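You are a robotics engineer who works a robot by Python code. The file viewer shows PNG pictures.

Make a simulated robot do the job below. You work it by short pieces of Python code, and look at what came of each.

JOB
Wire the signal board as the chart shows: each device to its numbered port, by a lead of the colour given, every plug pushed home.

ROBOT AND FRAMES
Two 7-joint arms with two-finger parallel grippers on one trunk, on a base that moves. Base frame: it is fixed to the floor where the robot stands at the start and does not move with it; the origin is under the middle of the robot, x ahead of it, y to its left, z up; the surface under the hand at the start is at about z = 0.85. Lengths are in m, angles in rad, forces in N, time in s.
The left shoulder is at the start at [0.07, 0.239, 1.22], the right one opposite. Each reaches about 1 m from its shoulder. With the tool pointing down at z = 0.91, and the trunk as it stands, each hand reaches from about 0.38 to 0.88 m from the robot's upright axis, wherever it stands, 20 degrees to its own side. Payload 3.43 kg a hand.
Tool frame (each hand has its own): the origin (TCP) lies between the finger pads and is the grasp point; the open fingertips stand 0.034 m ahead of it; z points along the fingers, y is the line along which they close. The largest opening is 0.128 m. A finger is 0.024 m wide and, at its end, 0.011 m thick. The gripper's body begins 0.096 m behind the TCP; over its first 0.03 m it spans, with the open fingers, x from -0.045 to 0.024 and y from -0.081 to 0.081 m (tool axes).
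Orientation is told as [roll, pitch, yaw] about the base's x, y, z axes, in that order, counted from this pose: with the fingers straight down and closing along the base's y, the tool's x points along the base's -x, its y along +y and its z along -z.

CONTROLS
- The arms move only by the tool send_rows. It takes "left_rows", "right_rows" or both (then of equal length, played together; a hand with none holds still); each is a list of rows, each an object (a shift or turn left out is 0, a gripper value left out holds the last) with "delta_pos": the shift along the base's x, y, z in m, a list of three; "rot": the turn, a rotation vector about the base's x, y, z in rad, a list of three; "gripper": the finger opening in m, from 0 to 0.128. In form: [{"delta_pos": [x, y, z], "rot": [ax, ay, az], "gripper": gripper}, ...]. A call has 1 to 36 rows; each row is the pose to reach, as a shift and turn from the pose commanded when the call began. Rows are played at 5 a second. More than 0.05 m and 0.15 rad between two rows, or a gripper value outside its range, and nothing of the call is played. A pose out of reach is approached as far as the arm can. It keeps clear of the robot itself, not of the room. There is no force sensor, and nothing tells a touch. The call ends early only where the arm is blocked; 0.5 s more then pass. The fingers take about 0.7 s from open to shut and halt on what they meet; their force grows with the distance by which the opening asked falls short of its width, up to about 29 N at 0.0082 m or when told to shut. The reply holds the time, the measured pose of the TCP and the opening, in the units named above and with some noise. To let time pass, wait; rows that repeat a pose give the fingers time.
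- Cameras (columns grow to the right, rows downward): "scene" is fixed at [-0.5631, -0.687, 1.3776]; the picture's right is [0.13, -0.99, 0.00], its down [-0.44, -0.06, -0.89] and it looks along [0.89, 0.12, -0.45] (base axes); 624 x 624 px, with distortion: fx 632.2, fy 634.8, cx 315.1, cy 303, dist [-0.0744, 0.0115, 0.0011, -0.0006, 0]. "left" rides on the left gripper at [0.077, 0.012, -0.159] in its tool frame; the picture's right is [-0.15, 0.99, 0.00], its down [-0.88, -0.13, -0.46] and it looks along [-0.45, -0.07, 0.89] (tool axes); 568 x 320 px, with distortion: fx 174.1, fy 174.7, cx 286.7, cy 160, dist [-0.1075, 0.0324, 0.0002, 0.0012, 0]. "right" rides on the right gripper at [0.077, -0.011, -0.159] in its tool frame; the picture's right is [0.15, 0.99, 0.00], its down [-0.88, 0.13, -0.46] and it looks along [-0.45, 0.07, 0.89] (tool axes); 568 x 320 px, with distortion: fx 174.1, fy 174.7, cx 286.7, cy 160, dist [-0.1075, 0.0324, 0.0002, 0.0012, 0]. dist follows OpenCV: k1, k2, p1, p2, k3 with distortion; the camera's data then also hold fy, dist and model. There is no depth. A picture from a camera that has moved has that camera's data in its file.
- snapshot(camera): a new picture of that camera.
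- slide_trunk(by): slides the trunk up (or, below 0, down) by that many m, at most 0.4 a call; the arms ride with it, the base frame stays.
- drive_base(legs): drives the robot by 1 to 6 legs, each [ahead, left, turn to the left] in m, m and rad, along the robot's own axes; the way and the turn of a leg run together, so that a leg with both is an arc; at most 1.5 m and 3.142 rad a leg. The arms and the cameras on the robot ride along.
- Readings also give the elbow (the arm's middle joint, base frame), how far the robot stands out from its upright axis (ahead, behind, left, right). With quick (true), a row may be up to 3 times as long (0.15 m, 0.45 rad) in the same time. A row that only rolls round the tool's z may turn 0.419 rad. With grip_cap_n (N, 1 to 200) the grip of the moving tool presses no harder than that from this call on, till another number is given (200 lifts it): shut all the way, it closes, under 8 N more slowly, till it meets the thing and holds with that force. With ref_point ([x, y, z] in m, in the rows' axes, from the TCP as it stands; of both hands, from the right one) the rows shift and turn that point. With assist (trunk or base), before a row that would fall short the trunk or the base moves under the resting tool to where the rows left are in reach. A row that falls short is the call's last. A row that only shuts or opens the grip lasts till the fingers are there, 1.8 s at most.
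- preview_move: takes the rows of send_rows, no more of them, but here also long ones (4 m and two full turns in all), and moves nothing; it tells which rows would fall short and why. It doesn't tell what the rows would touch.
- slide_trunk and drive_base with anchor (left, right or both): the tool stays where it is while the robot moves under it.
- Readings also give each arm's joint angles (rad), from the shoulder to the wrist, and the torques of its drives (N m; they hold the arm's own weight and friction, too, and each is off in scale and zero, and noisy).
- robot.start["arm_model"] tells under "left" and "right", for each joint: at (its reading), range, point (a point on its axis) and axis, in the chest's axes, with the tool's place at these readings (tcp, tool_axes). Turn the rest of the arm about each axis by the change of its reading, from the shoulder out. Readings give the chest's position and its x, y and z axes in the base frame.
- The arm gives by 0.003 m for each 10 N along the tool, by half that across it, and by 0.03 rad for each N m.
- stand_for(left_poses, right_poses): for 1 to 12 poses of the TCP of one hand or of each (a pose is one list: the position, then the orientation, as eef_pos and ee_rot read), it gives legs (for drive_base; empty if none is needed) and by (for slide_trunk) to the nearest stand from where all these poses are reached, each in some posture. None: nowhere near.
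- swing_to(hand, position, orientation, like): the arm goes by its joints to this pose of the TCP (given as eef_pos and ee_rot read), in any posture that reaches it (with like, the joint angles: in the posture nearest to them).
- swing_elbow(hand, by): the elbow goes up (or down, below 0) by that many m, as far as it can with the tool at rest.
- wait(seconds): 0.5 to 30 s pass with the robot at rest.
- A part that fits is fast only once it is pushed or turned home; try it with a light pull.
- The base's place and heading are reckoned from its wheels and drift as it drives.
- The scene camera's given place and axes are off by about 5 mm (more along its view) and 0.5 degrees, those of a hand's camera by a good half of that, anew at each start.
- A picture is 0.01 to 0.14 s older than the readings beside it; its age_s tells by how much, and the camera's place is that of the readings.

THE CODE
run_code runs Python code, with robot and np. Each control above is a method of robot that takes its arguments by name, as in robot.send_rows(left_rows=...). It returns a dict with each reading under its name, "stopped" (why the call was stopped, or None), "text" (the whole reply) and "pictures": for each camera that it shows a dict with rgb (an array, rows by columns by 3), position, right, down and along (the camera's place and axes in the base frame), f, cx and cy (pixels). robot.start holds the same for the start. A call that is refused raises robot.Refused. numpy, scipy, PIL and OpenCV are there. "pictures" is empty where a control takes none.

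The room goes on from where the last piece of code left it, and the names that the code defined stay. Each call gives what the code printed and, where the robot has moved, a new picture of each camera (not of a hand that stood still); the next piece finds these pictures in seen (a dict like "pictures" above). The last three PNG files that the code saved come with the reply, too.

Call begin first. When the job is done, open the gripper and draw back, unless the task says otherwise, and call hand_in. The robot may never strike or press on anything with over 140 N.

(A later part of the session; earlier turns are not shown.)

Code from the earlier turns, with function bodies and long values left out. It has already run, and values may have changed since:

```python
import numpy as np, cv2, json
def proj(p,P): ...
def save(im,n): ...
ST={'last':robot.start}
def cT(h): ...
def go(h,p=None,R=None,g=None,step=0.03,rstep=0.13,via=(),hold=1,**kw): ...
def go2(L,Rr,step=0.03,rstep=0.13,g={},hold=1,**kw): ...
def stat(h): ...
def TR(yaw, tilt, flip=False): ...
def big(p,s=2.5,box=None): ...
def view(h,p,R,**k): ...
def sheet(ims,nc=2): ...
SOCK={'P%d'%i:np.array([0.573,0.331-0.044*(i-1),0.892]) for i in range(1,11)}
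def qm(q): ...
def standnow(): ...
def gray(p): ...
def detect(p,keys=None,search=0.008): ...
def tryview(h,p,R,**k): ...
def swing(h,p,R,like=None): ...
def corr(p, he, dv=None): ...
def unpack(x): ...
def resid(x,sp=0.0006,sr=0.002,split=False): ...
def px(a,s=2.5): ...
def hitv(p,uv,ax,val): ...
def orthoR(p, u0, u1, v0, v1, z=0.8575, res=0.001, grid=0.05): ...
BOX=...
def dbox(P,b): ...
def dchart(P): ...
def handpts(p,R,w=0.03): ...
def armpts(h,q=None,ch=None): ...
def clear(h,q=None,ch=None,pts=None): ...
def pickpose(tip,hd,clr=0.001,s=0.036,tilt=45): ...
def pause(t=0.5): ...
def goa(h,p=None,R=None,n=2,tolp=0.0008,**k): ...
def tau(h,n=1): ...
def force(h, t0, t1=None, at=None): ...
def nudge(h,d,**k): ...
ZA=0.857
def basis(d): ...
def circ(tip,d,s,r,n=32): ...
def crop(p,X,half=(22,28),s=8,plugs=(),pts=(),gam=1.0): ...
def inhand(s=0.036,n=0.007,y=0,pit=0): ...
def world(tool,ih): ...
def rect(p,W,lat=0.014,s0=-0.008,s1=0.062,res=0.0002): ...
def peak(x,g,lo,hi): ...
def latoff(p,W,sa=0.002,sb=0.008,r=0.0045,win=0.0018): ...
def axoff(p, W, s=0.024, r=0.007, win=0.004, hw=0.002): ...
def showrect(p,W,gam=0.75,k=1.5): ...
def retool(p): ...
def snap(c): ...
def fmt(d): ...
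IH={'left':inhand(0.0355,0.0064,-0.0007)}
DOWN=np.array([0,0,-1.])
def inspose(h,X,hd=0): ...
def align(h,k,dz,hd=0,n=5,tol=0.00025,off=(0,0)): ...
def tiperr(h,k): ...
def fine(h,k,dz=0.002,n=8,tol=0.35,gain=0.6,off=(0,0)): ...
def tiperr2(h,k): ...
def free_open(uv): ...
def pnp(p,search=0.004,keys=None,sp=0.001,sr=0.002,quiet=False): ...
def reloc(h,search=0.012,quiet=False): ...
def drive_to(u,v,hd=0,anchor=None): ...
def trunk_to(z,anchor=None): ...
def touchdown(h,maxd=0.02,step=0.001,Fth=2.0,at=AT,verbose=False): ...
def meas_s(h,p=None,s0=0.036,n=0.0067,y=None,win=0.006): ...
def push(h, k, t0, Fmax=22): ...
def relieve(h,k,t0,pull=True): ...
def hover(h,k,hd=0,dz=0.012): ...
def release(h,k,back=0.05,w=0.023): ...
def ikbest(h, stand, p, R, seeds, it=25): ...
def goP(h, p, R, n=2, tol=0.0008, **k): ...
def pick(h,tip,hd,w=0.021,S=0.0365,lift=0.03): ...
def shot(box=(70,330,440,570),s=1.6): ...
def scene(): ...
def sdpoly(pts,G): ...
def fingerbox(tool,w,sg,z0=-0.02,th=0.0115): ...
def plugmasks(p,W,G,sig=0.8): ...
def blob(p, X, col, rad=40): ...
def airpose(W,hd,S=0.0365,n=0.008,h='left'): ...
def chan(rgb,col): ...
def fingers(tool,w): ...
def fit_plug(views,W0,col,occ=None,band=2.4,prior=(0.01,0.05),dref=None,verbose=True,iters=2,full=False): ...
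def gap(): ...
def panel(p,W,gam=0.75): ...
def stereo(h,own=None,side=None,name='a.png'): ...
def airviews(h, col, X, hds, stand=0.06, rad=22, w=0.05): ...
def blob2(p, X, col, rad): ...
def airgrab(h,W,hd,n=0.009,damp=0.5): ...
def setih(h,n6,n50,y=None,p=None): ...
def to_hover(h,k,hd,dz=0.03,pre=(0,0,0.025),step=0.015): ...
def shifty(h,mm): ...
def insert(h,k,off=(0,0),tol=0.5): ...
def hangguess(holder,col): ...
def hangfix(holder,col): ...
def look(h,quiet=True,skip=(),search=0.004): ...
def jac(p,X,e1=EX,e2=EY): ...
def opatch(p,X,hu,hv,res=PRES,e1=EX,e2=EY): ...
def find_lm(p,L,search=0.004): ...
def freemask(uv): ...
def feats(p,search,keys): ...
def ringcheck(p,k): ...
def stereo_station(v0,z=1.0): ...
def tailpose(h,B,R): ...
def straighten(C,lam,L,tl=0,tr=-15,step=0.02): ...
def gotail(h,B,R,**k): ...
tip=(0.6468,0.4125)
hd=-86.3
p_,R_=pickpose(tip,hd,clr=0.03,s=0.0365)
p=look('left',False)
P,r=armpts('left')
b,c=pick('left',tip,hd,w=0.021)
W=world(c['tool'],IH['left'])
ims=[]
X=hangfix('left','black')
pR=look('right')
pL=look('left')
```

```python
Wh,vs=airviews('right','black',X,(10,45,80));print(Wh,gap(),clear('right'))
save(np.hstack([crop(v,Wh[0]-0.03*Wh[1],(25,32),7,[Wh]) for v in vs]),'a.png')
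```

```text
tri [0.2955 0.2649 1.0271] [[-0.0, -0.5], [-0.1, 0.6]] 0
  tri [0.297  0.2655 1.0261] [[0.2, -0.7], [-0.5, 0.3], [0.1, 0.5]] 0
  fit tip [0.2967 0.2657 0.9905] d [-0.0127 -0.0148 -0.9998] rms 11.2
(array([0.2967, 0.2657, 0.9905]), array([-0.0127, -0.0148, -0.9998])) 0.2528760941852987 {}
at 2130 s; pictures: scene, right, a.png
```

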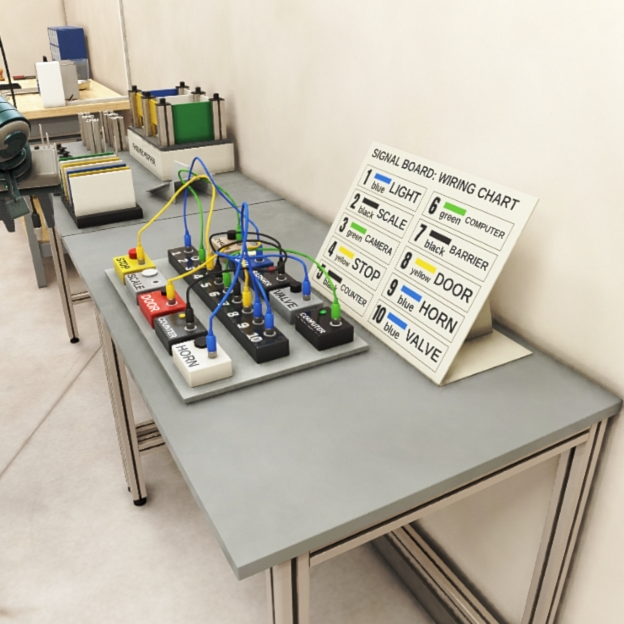

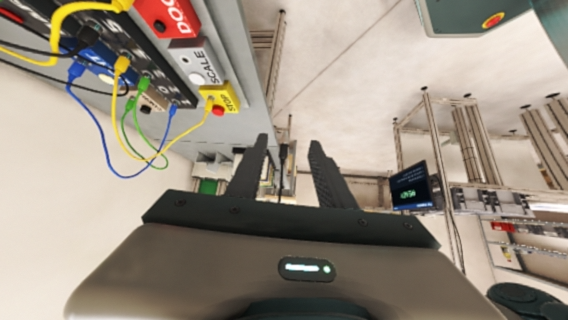

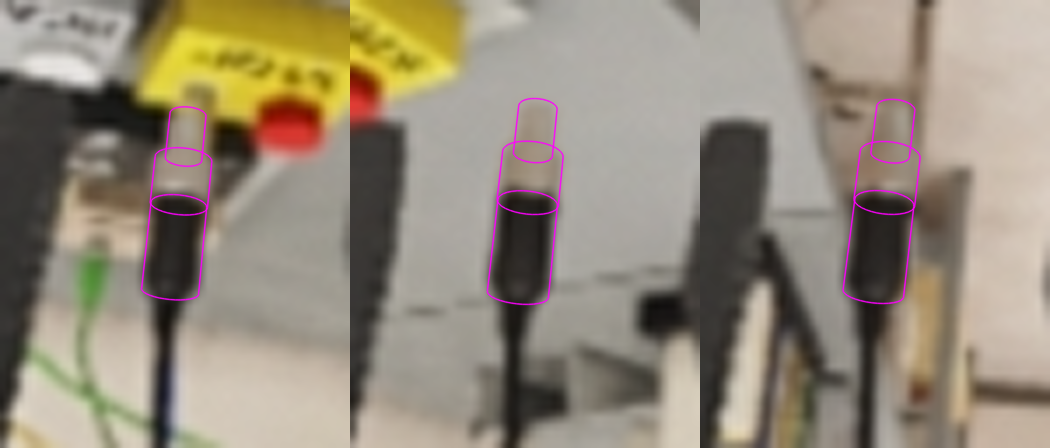

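```python
a,b=airgrab('right',Wh,75,n=0.008)
W=world(b['tool'],IH['right'])
save(np.hstack([crop(b,W[0]-0.03*W[1],(40,40),6,[W]),panel(b,W)[:480]]),'b.png')
ST['nopnp']=False
if 0.011<ST['last']['right_width']<0.0135:
    gotail('right',[0.32,0.23,1.09],TR(15,45),step=0.015,rstep=0.1);pause();print(gap())
    RR=TR(15,45)
    go2([(np.array([0.20,0.36,1.29]),TR(-15,35))],[(tailpose('right',[0.35,0.18,1.12],RR),RR)],step=0.015);pause();print(gap())
    RR=TR(30,45)
    go2([(np.array([0.27,0.36,1.13]),TR(-25,45))],[(tailpose('right',[0.33,0.17,1.13],RR),RR)],step=0.015);pause();print(gap())
```

```text
before s 0.0380 g 58
  width 0.0124 s 0.0361 g 53
0.16987659099318805
0.12610301189282702
0.0869690212041395
at 2153 s; pictures: scene, right, left, b.png
```

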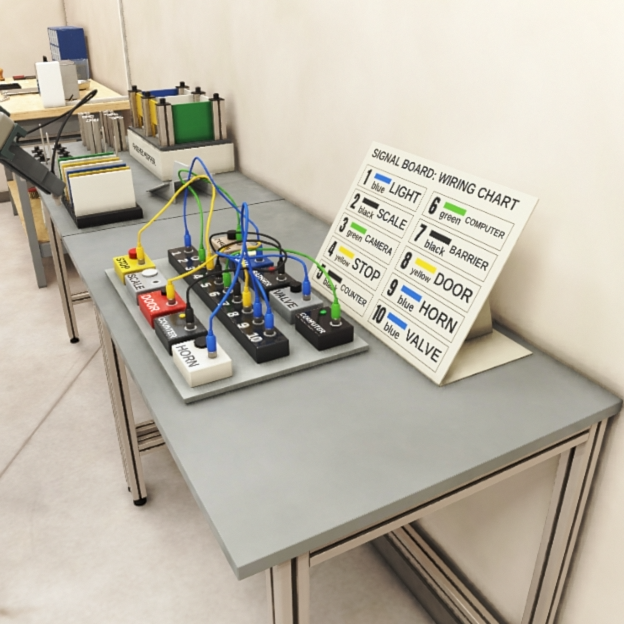

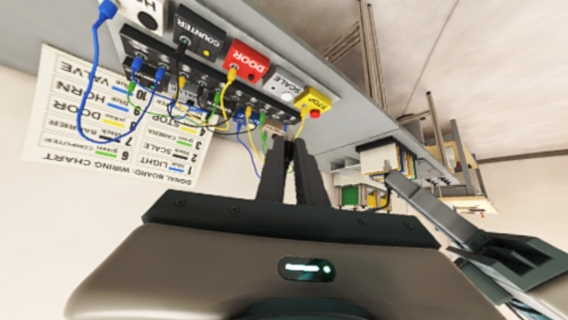

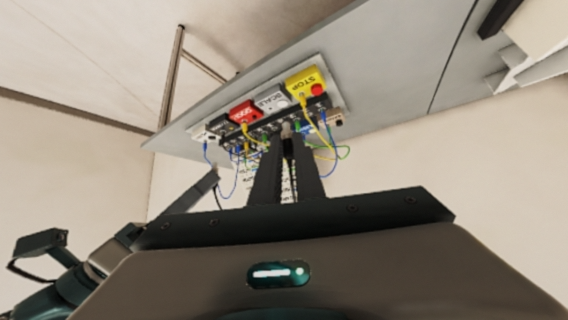

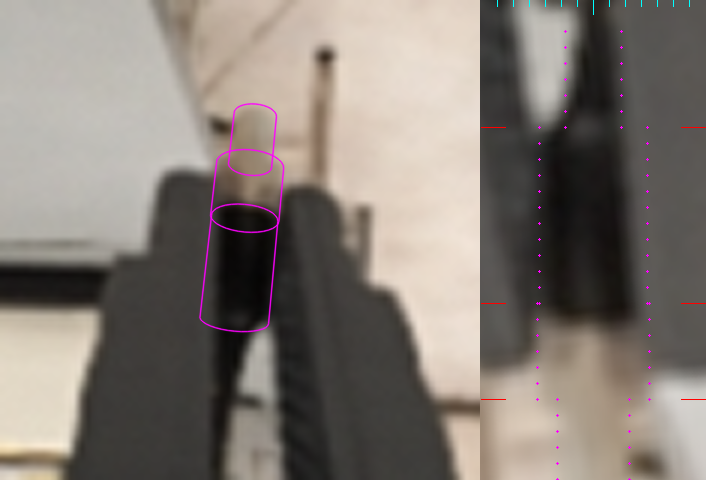

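```python
drive_to(-0.35,0.28)
drive_to(-0.26,0.28,anchor='both')
trunk_to(1.27,anchor='both')
reloc('left',0.02);reloc('left',0.005)
go2([(np.array([0.37,0.26,1.07]),TR(-30,45))],[(np.array([0.395,0.11,1.07]),TR(45,45))],step=0.02);pause();print(gap(),clear('left'),clear('right'))
pl=look('left',False);pr=look('right',False)
save(np.hstack([stereo('left',pl,pr),stereo('right',pr,pl)]),'b.png');save(np.vstack([big(pl,2),big(pr,2)]),'a.png')
s=standnow()
for h,k,hds in (('right','P2',(20,30,40)),('left','SCALE',(5,15,25))):
    q0=np.array(ST['last'][h+'_joint angles'])
    for hd in hds:
        p,R=inspose(h,SOCK[k]+[0,0,-0.0125],hd)
        print(h,k,hd,[ (round(qm(q),2),np.round(q,2)) for q in ikbest(h,np.array(s),p,R,[q0])])
```

```text
stand [-0.3484  0.2808  0.1732  1.3059]  
stand [-0.2662  0.2812  0.116   1.3087]  
pnp left 6 med 0.19 dv [-0.4 -0.4 -5.   2.   1.7  0.9]
pnp left 6 med 0.25 dv [-0.5 -0.3 -0.3  0.   0.   0.9]
0.05694255476052892 {} {}
pnp left 9 med 0.31 dv [-0.8  0.2  0.9 -0.4 -1.3 -0.2]
pnp right 15 med 0.27 dv [-0.6  0.6  2.7 -0.8 -0.2  0.5]
  left in left pin (c 0.05 w 10.4 g (29, 58)) boot (c -0.25 w 7.0 g (98, 32)) ax (np.float64(0.19), 59) a(tool y,n) [ 1.   -0.06]
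  left in right pin (c 0.35 w 8.8 g (26, 13)) boot (c -0.04 w 6.5 g (80, 16)) ax (np.float64(0.82), 47) a(tool y,n) [-0.15  0.99]
  right in right pin (c 0.19 w 8.5 g (25, 43)) boot (c 0.07 w 7.6 g (27, 82)) ax (np.float64(-0.49), 48) a(tool y,n) [1.   0.07]
  right in left pin (c -0.51 w 11.3 g (19, 36)) boot (c -0.17 w 2.5 g (29, 83)) ax (np.float64(0.09), 33) a(tool y,n) [-0.11 -0.99]
right P2 20 [(0.7, array([ 1.16,  0.3 , -1.36,  1.35,  0.63, -0.97,  0.83]))]
right P2 30 [(0.74, array([ 1.15,  0.33, -1.33,  1.32,  0.79, -0.86,  0.56]))]
right P2 40 [(0.75, array([ 1.16,  0.35, -1.3 ,  1.26,  1.02, -0.79,  0.22]))]
left SCALE 5 [(0.42, array([ 1.51,  0.01, -1.97,  1.51, -2.43,  1.31, -1.26]))]
left SCALE 15 [(0.34, array([ 1.49, -0.06, -1.95,  1.4 , -2.37,  1.42, -1.18]))]
left SCALE 25 [(0.28, array([ 1.43, -0.12, -1.88,  1.27, -2.36,  1.55, -1.14]))]
at 2163 s; pictures: scene, right, left, b.png, a.png
```

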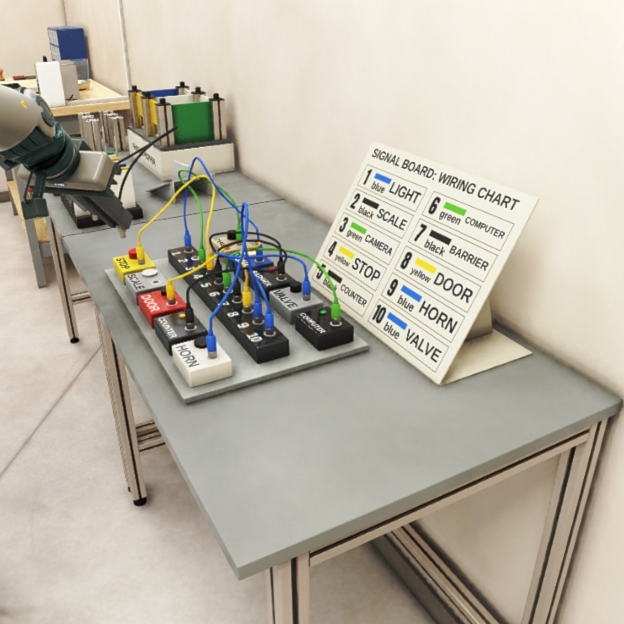

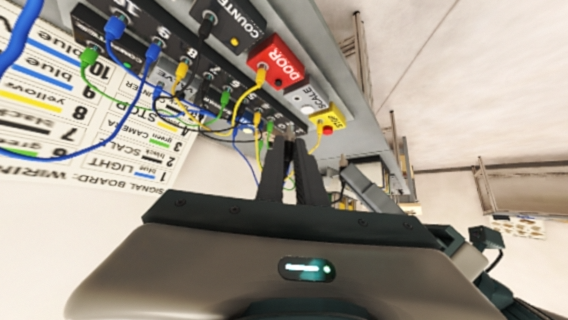

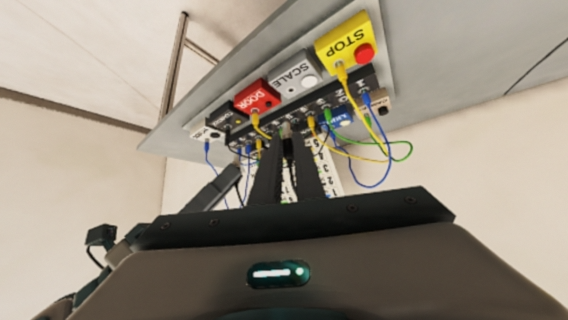

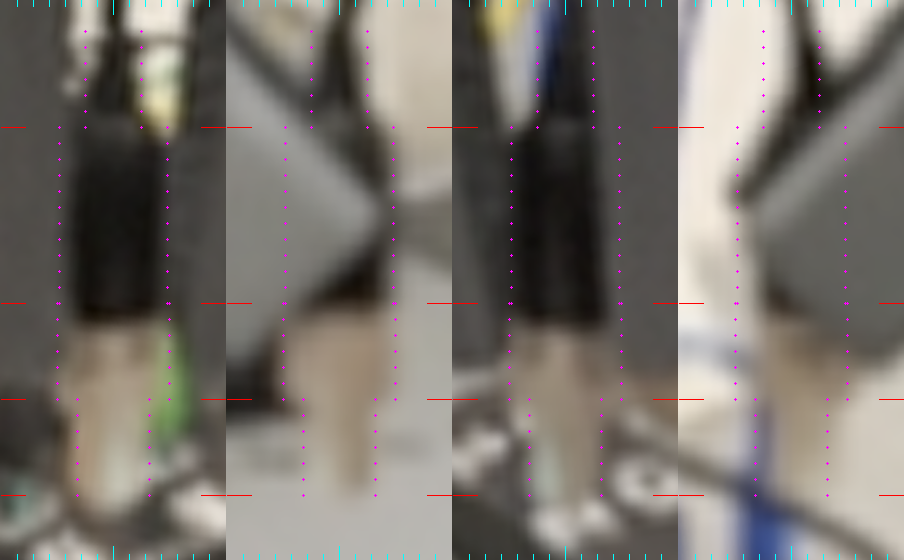

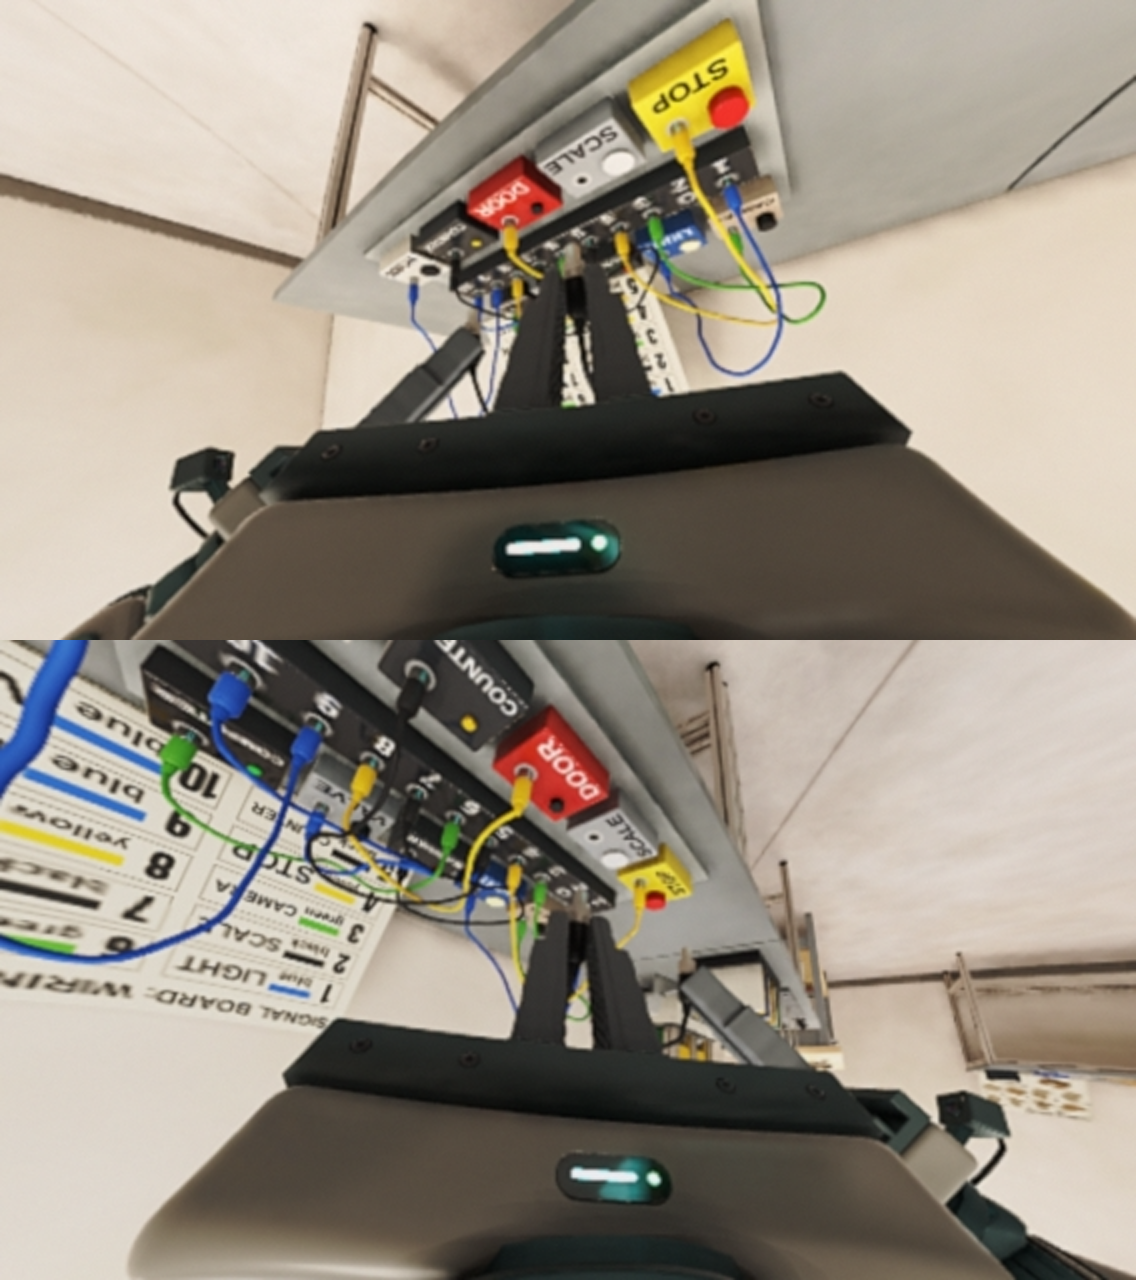

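```python
setih('left',7.5,7.3,-0.35,pl);setih('right',10.3,10.0,-0.3,pr)
go2([(np.array([0.36,0.26,1.07]),TR(-25,45))],[(np.array([0.365,0.10,1.085]),TR(45,45))],step=0.02);pause();print(gap(),clear('left'),clear('right'))
pl=look('left',False);pr=look('right',False)
save(np.hstack([stereo('left',pl,pr),stereo('right',pr,pl)]),'b.png')
```

```text
left s 0.0364 n 0.0074 pit 0.005 g 59
right s 0.0357 n 0.0101 pit 0.007 g 49
0.060941010218050845 {} {}
pnp left 7 med 0.43 dv [-2.2 -0.3  1.9  0.1 -0.6  0.8]
pnp right 15 med 0.41 dv [-0.5  0.2  6.  -0.2 -1.   0.5]
  left in left pin (c 0.45 w 9.7 g (59, 68)) boot (c -0.56 w 7.0 g (77, 72)) ax (np.float64(0.05), 56) a(tool y,n) [ 1.   -0.06]
  left in right pin (c 0.09 w 10.6 g (33, 8)) boot (c -1.19 w 6.4 g (60, 22)) ax (np.float64(-0.68), 40) a(tool y,n) [-0.01  1.  ]
  right in right pin (c 1.04 w 11.2 g (49, 44)) boot (c -0.08 w 7.1 g (30, 94)) ax (np.float64(0.04), 54) a(tool y,n) [1.   0.07]
  right in left pin (c 0.60 w 8.1 g (15, 37)) boot (c -0.69 w 6.0 g (20, 89)) ax (np.float64(-0.3), 29) a(tool y,n) [-0.15 -0.99]
at 2165 s; pictures: scene, right, left, b.png
```

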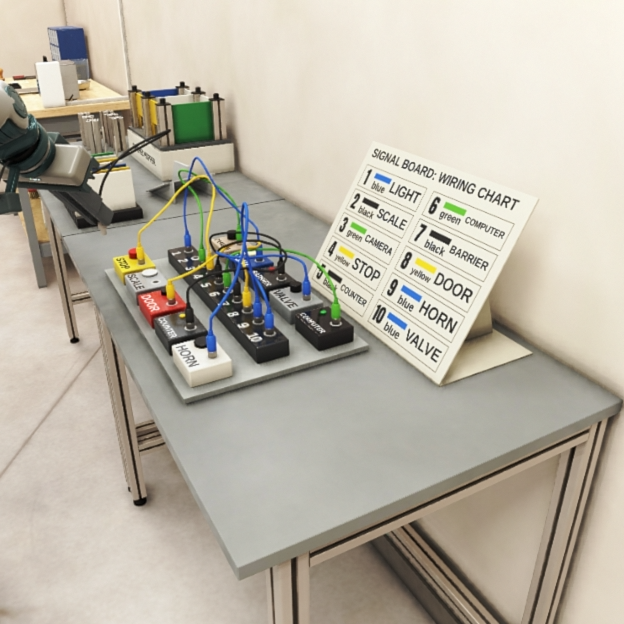

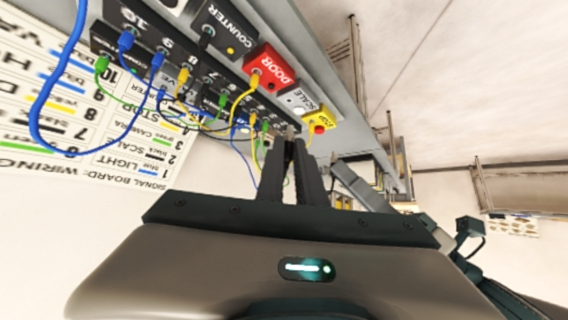

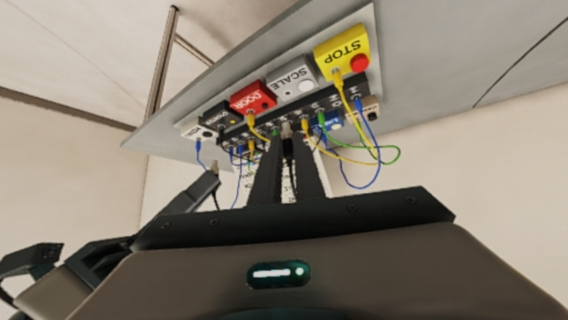

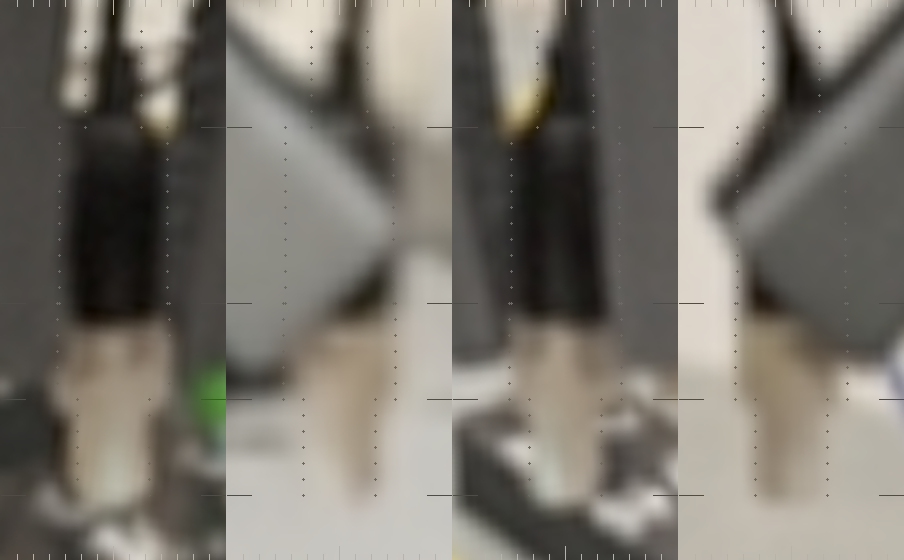

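```python
setih('left',7.1,6.7,-0.3,pl);setih('right',10.2,10.25,-0.25,pr)
go2([(np.array([0.35,0.42,1.07]),TR(-10,45))],[(np.array([0.42,0.19,1.04]),TR(28,45))],step=0.015);pause()
print(gap(),clear('left'),clear('right'))
p_,R_=inspose('right',SOCK['P2']+[-0.07,-0.035,0.04],28);go('right',p_,R_,step=0.012);pause();print(gap(),clear('right'))
save(np.vstack([big(snap('left'),2),big(snap('right'),2)]),'a.png')
```

```text
left s 0.0366 n 0.0068 pit 0.009 g 56
right s 0.0356 n 0.0102 pit -0.001 g 54
0.10662107385108391 {} {}
0.124856989383787 {}
at 2172 s; pictures: scene, right, left, a.png
```

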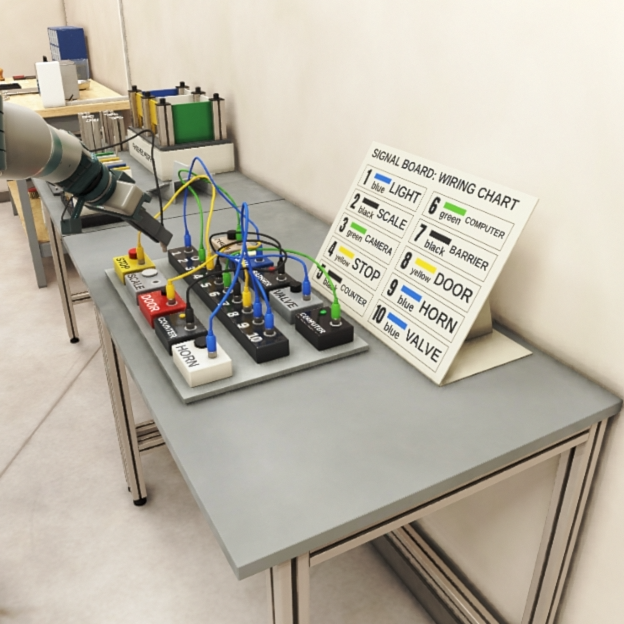

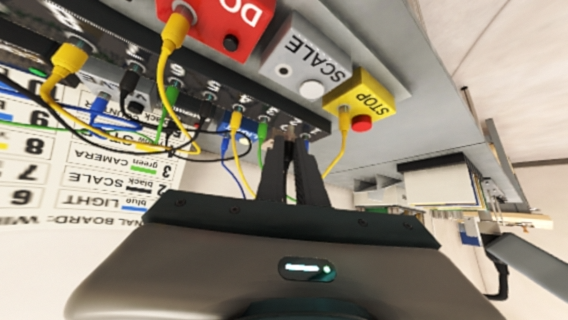

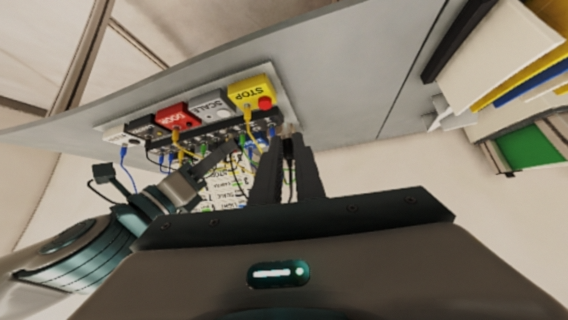

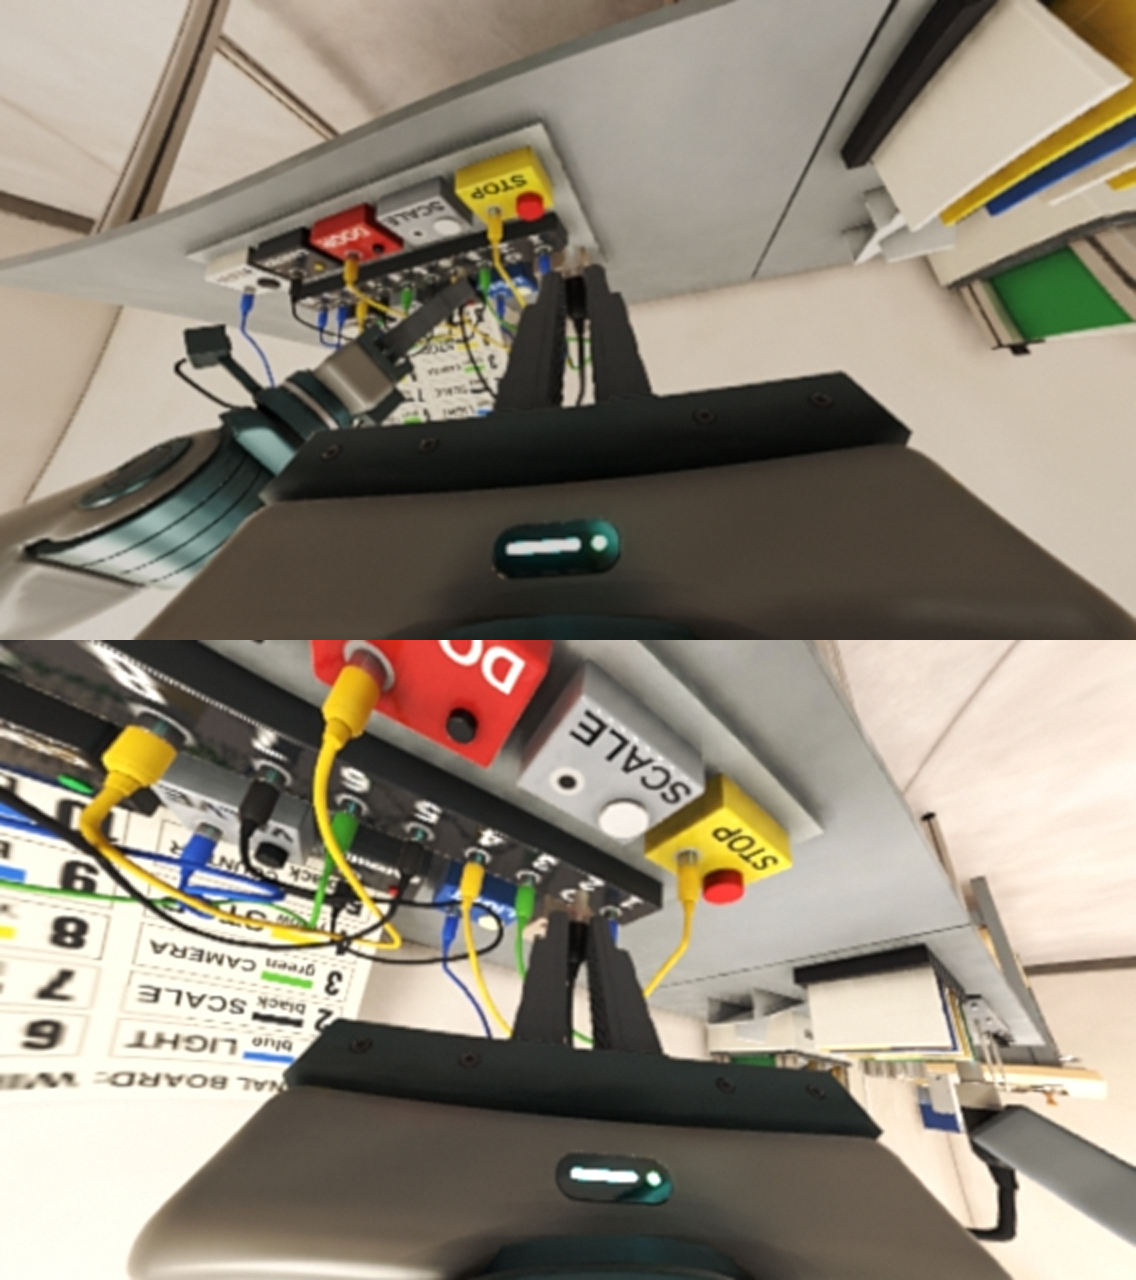

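```python
p,W,lo=to_hover('right','P2',24,dz=0.022,pre=(-0.03,-0.013,0.008),step=0.01)
print(ringcheck(p,'P2'))
save(np.hstack([crop(p,SOCK['P2']+[0,0,0.012],(40,40),6,[W],[SOCK['P2']]),panel(p,W)[:480]]),'a.png')
```

```text
gap 0.114 {'board': 0.09}
  hover P2 n 13 [ 0.1 -0.1 11.7] d [-0.0018 -0.0049 -1.    ] (c 0.07 w 9.1 g (16, 16)) (np.float64(0.28), 34)
  ring P2 px [-0.35 -0.08] mm [ 0.12 -0.45] sc 0.95 rms 8.4 con 119
[ 0.123  -0.4523]
at 2176 s; pictures: scene, right, a.png
```

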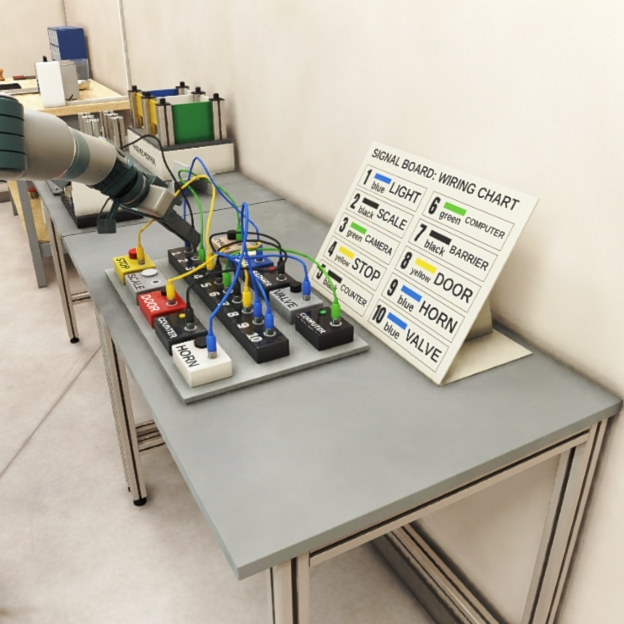

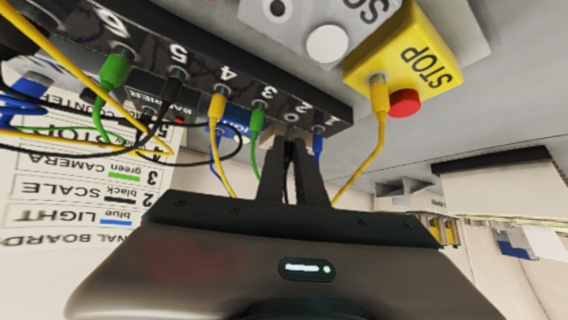

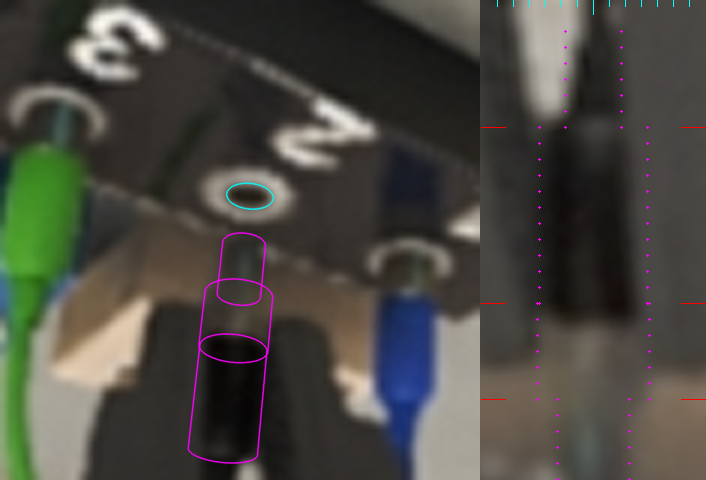

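```python
res=insert('right','P2',off=(0,-0.3))
if res=='home':
    p,Wp=release('right','P2',back=0.06,w=0.020)
    save(crop(p,SOCK['P2']+[0,0,0.012],(50,40),6,[Wp],gam=0.7),'a.png')
```

```text
fine [0.11 0.18 9.66]
  fine [ 0.27 -0.4   0.  ]
  push P2 home 0.2,-0.5,-0.5 F1 | 1.1,-0.8,-1.8 F0 | 0.5,-0.2,-2.5 F2 | 0.5,-0.2,-4.6 F3 | 0.5,-0.2,-6.7 F3 | 0.5,-0.2,-7.8 F8 | 0.5,-0.1,-9.0 F10 | 0.5,-0.1,-13.0 F9 | 0.5,-0.1,-13.0 F15 | 0.6,-0.1,-13.1 F18 slip 0.2 0.62
  pull [-2.2 -1.1  5.9] [  0.42  -0.13 -13.03] 0.67
insert P2 home
seated P2 (np.float64(0.56), 24) 14
at 2204 s; pictures: scene, right, a.png
```

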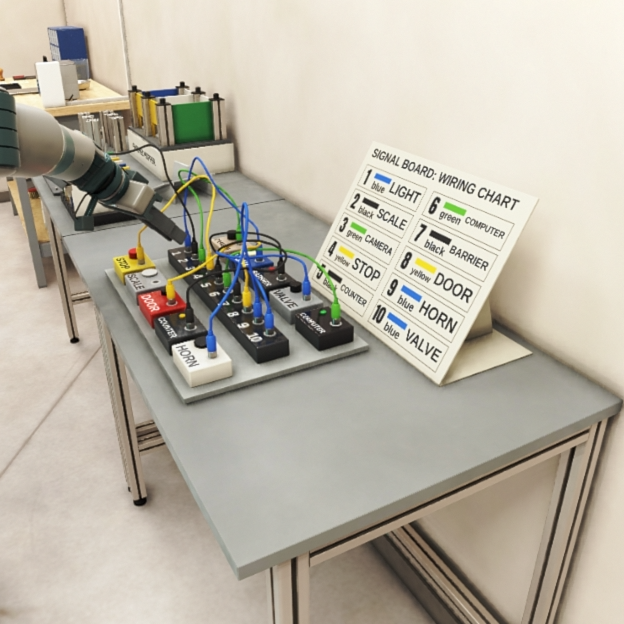

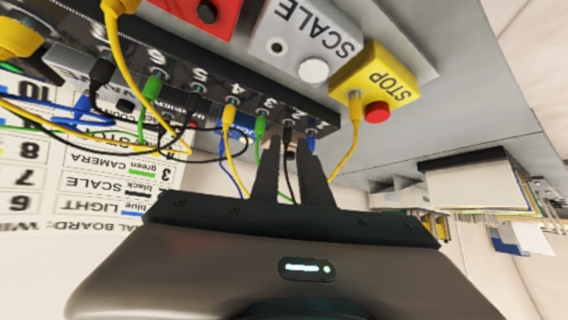

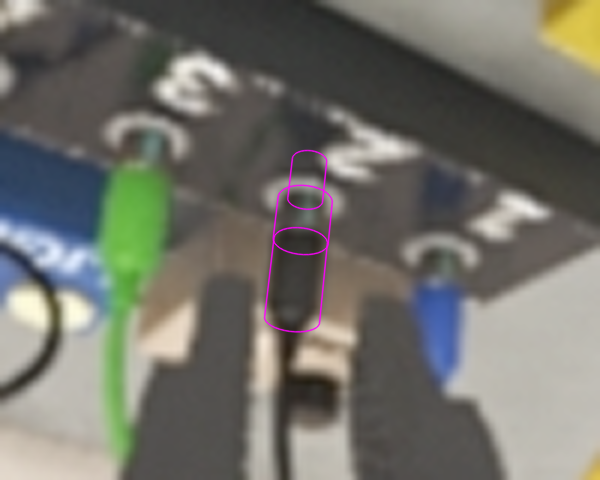

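```python
go('right',[0.37,0.04,1.08],TR(50,45),g=0.02,via=[(np.array([0.42,0.20,1.06]),TR(24,45))],step=0.02);pause();print(gap(),clear('right'))
go('left',[0.39,0.23,1.05],TR(-20,45),via=[(np.array([0.36,0.32,1.08]),TR(-15,45))],step=0.02);pause();print(gap(),clear('left'))
pl=look('left',False);pr=look('right',False)
save(stereo('left',pl,pr),'b.png')
```

```text
0.27299460546220555 {}
0.10351481370710572 {}
pnp left 10 med 0.38 dv [-1.3  0.9  4.3 -0.6 -0.  -0.5]
pnp right 14 med 0.40 dv [-0.3 -0.5  2.2 -0.3 -1.3  0.5]
  left in left pin (c 0.52 w 9.8 g (65, 73)) boot (c -0.48 w 6.1 g (48, 28)) ax (np.float64(-0.04), 57) a(tool y,n) [ 1.   -0.06]
  left in right pin (c -1.28 w 6.3 g (23, 10)) boot (c 0.67 w 7.3 g (1, 4)) ax (np.float64(-3.04), 14) a(tool y,n) [0.07 1.  ]
at 2213 s; pictures: scene, right, left, b.png
```

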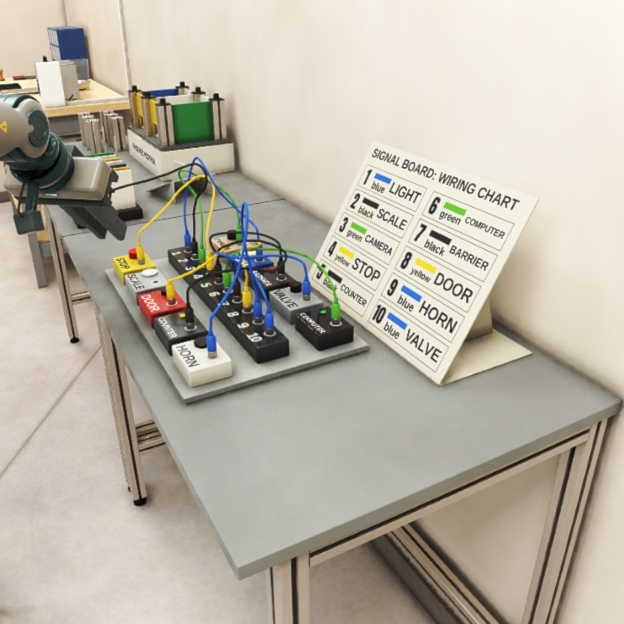

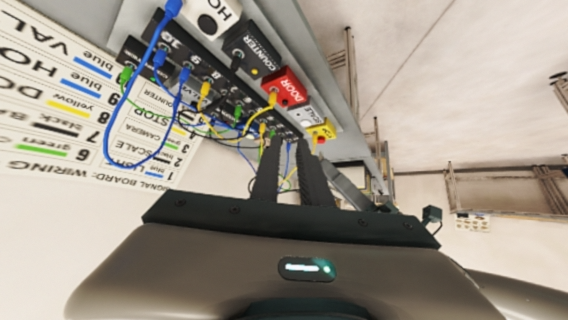

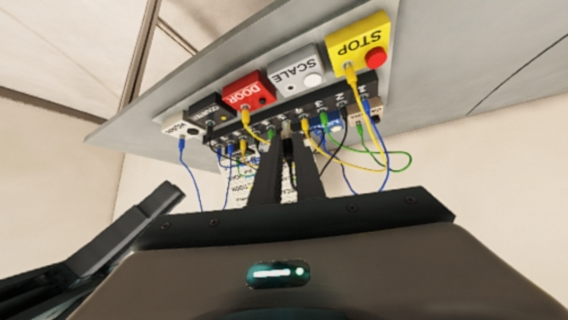

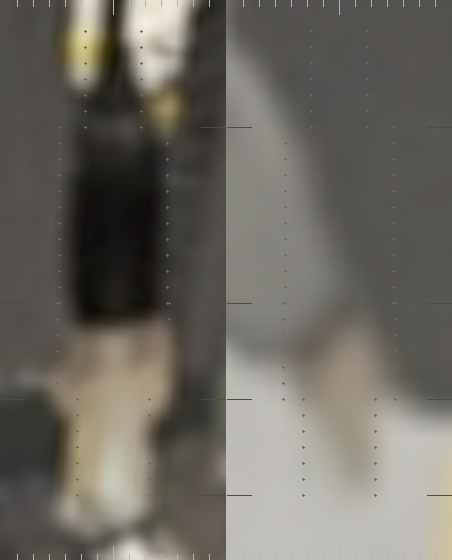

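```python
setih('left',6.9,6.7,-0.3,pl)
go('right',[0.33,-0.07,1.14],TR(40,30),step=0.025);pause()
p,W,lo=to_hover('left','SCALE',12,dz=0.03,pre=(-0.015,0,0.025))
print(ringcheck(p,'SCALE'))
save(np.hstack([crop(p,SOCK['SCALE']+[0,0,0.012],(40,40),6,[W],[SOCK['SCALE']]),panel(p,W)[:480]]),'a.png')
```

```text
left s 0.0367 n 0.0068 pit 0.005 g 57
gap 0.150 {}
  hover SCALE n 12 [ 0.1  0.1 11.1] d [ 0.0021 -0.0077 -1.    ] (c 0.58 w 9.7 g (40, 57)) (np.float64(0.04), 57)
  ring SCALE px [ 0.03 -0.03] mm [-0.06  0.03] sc 0.99 rms 4.5 con 136
[-0.0641  0.0267]
at 2219 s; pictures: scene, right, left, a.png
```

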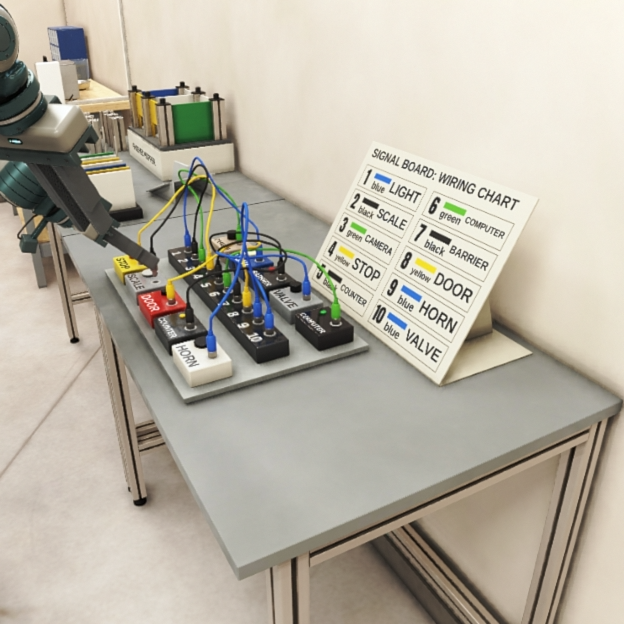

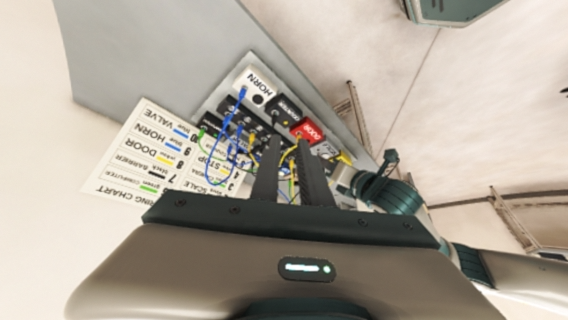

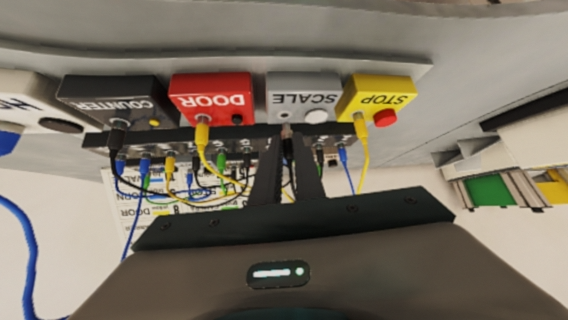

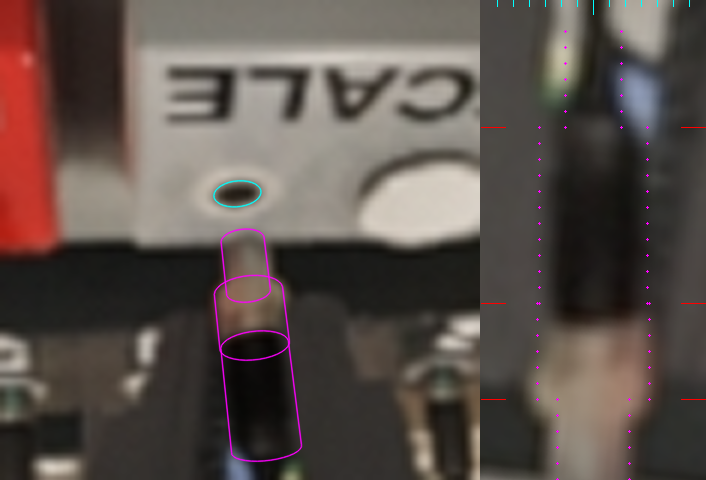

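```python
shifty('left',0.4)
res=insert('left','SCALE')
a=snap('left')
if res=='home':
    p,Wp=release('left','SCALE',back=0.06,w=0.019)
    save(np.hstack([crop(a,SOCK['SCALE']+[0,0,0.012],(45,40),5,[Wp]),crop(p,SOCK['SCALE']+[0,0,0.012],(45,40),5,[Wp])]),'a.png')
```

```text
fine [0.06 0.47 9.09]
  fine [0.86 0.22 0.25]
  fine [0.96 0.25 0.37]
  fine [-0.02  0.15  0.05]
  push SCALE home 0.2,-0.4,0.7 F0 | -0.5,-0.5,-0.5 F0 | 0.1,-0.2,-1.8 F1 | 0.2,-0.3,-3.0 F3 | 0.1,-0.3,-5.6 F3 | 0.1,-0.3,-6.8 F6 | 0.1,-0.3,-7.9 F9 | 0.1,-0.3,-11.4 F9 | 0.2,-0.3,-12.6 F12 | 0.2,-0.3,-12.6 F16 slip -0.03 0.0
  pull [ 0.4 -1.7  5.5] [  0.08  -0.29 -12.61] 0.04
insert SCALE home
seated SCALE (np.float64(0.42), 49) 15
at 2245 s; pictures: scene, left, a.png
```

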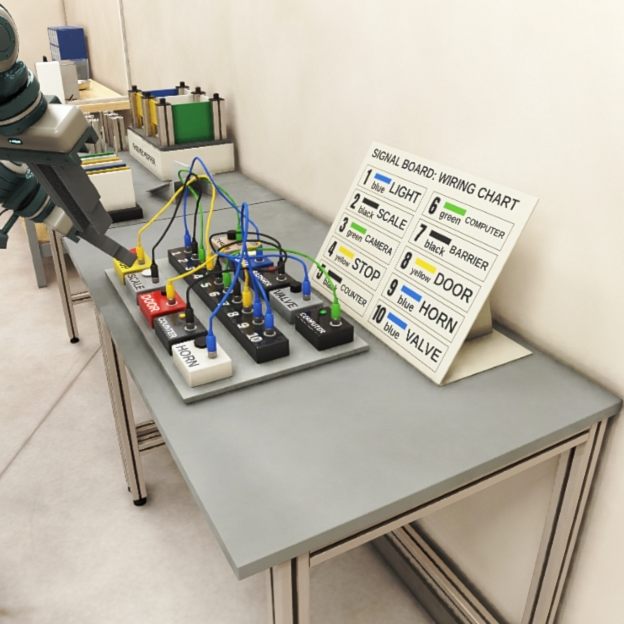

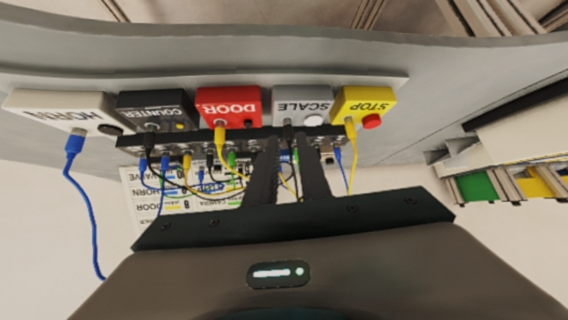

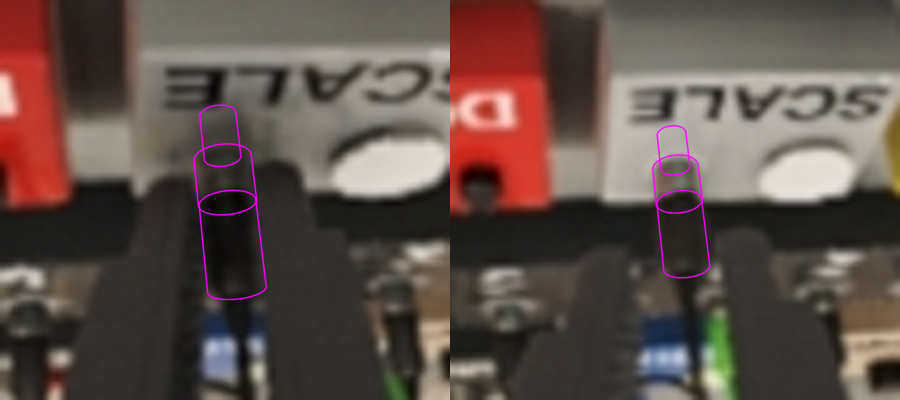

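```python
VV=[]
go2([(np.array([0.36,0.21,1.04]),TR(5,45)),(np.array([0.37,0.30,1.02]),TR(0,45))],[(np.array([0.33,-0.07,1.14]),TR(40,30)),(np.array([0.35,-0.06,1.06]),TR(20,45))],step=0.02);pause()
go2([cT('left')],[cT('right')],g={'left':0.1,'right':0.1},hold=3);pause();print(gap(),clear('left'),clear('right'))
VV+=[look('left',False),look('right',False)]
go2([(np.array([0.37,0.22,1.02]),TR(0,45))],[(np.array([0.35,-0.12,1.04]),TR(25,45))],step=0.02);pause();print(gap())
VV+=[look('left',False),look('right',False)]
go2([(np.array([0.36,0.40,1.04]),TR(-20,45))],[(np.array([0.36,0.03,1.03]),TR(5,45))],step=0.02);pause();print(gap())
VV+=[look('left',False),look('right',False)]
go('right',[0.36,0.13,1.03],TR(5,45),step=0.02);pause();print(gap());VV.append(look('right',False))
for k in SOCK:
    Wp=(SOCK[k]+[0,0,-0.0127],DOWN);out=[]
    for p in VV:
        uv=proj(p,SOCK[k]+[0,0,0.012])
        if 20<uv[0]<548 and 15<uv[1]<185:
            try:
                o,g=axoff(p,Wp,win=0.006);out.append((round(float(o),1),int(g)))
            except Exception as e: pass
    print(k,out)
save(sheet([big(p,1.5) for p in VV[:6]]),'a.png')
```

```text
0.20511824439512918 {} {}
pnp left 8 med 0.27 dv [-2.   0.4  2.9 -1.2 -1.7  0.6]
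pnp right 8 med 0.35 dv [-0.6 -0.5  2.1 -0.4 -1.7  1.2]
0.19331768071659236
pnp left 12 med 0.37 dv [-0.7  1.   1.5 -0.2 -2.   0.3]
pnp right 3 med 0.70 dv [-0.2 -0.1 -0.2  0.1 -1.1  0.2]
0.21775647033084072
pnp left 3 med 0.42 dv [ 0.   0.1 -0.1 -0.  -0.6 -0.3]
pnp right 11 med 0.43 dv [-1.3  0.2  2.6 -0.2 -2.6  0.7]
0.11805320727660441
pnp right 14 med 0.34 dv [-2.   0.   3.9 -1.5 -1.7 -0. ]
P1 [(-3.6, 26), (2.4, 9), (-6.0, 7), (3.1, 19), (1.0, 21), (-3.7, 29), (-3.1, 15)]
P2 [(1.9, 28), (0.7, 29), (1.0, 25), (-4.4, 6), (1.4, 19), (1.9, 10), (-6.0, 5)]
P3 [(-2.9, 22), (-8.4, 12), (-4.1, 14), (5.0, 1), (0.6, 7), (-4.7, 20), (2.3, 22)]
P4 [(-0.6, 27), (0.6, 2), (-1.2, 22), (3.6, 2), (-0.5, 27), (-4.7, 4), (-1.7, 28)]
P5 [(2.0, 10), (5.8, 26), (-0.2, 14), (-6.2, 4), (1.4, 2), (1.0, 27), (1.2, 15)]
P6 [(-1.6, 12), (-1.6, 18), (-1.9, 9), (-1.3, 15), (-6.4, 3), (-1.4, 10), (-3.4, 9)]
P7 [(1.5, 37), (2.0, 19), (1.2, 35), (1.7, 31), (0.9, 20), (0.9, 27), (1.4, 27)]
P8 [(-1.8, 27), (0.8, 24), (-3.0, 17), (-2.6, 24), (-1.0, 32), (-0.2, 10), (-0.5, 21)]
P9 [(0.7, 15), (0.7, 11), (0.4, 12), (2.3, 22), (2.6, 7), (0.1, 10), (-2.5, 12)]
P10 [(1.5, 17), (-4.0, 15), (5.3, 10), (0.4, 17), (2.8, 11), (0.8, 13), (1.5, 13)]
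STOP [(-0.4, 13), (-0.5, 20), (0.3, 14), (-1.7, 21), (0.8, 9), (-3.5, 21), (-3.5, 16)]
CAMERA [(0.9, 15), (-5.4, 2), (0.2, 17), (5.5, 1), (1.4, 11), (-4.9, 3), (1.0, 13)]
SCALE [(0.8, 47), (2.3, 42), (0.1, 46), (1.4, 23), (1.2, 40), (1.0, 41), (0.7, 37)]
LIGHT [(-4.3, 11), (0.2, 16), (1.4, 16), (3.2, 15), (3.2, 11), (1.9, 11), (-4.8, 28)]
DOOR [(-0.9, 22), (-1.7, 38), (0.7, 19), (-2.8, 22), (-1.3, 18), (-1.1, 26), (-0.6, 18)]
BARRIER [(1.4, 2), (0.9, 16), (2.9, 20), (2.1, 9), (-6.0, 11), (1.7, 14), (0.3, 5)]
COUNTER [(0.7, 26), (1.7, 25), (0.9, 26), (1.9, 25), (1.8, 8), (1.3, 28), (0.6, 31)]
VALVE [(1.1, 18), (5.5, 4), (3.0, 1), (1.7, 22), (1.9, 1), (-0.4, 14), (-2.2, 1)]
HORN [(0.8, 38), (0.5, 35), (0.5, 25), (0.8, 26), (1.4, 26), (0.3, 39), (0.0, 41)]
COMPUTER [(0.0, 13), (-6.0, 10), (-5.6, 8), (1.5, 4), (-6.0, 1), (-5.3, 1), (-4.5, 11)]
at 2259 s; pictures: scene, right, left, a.png
```

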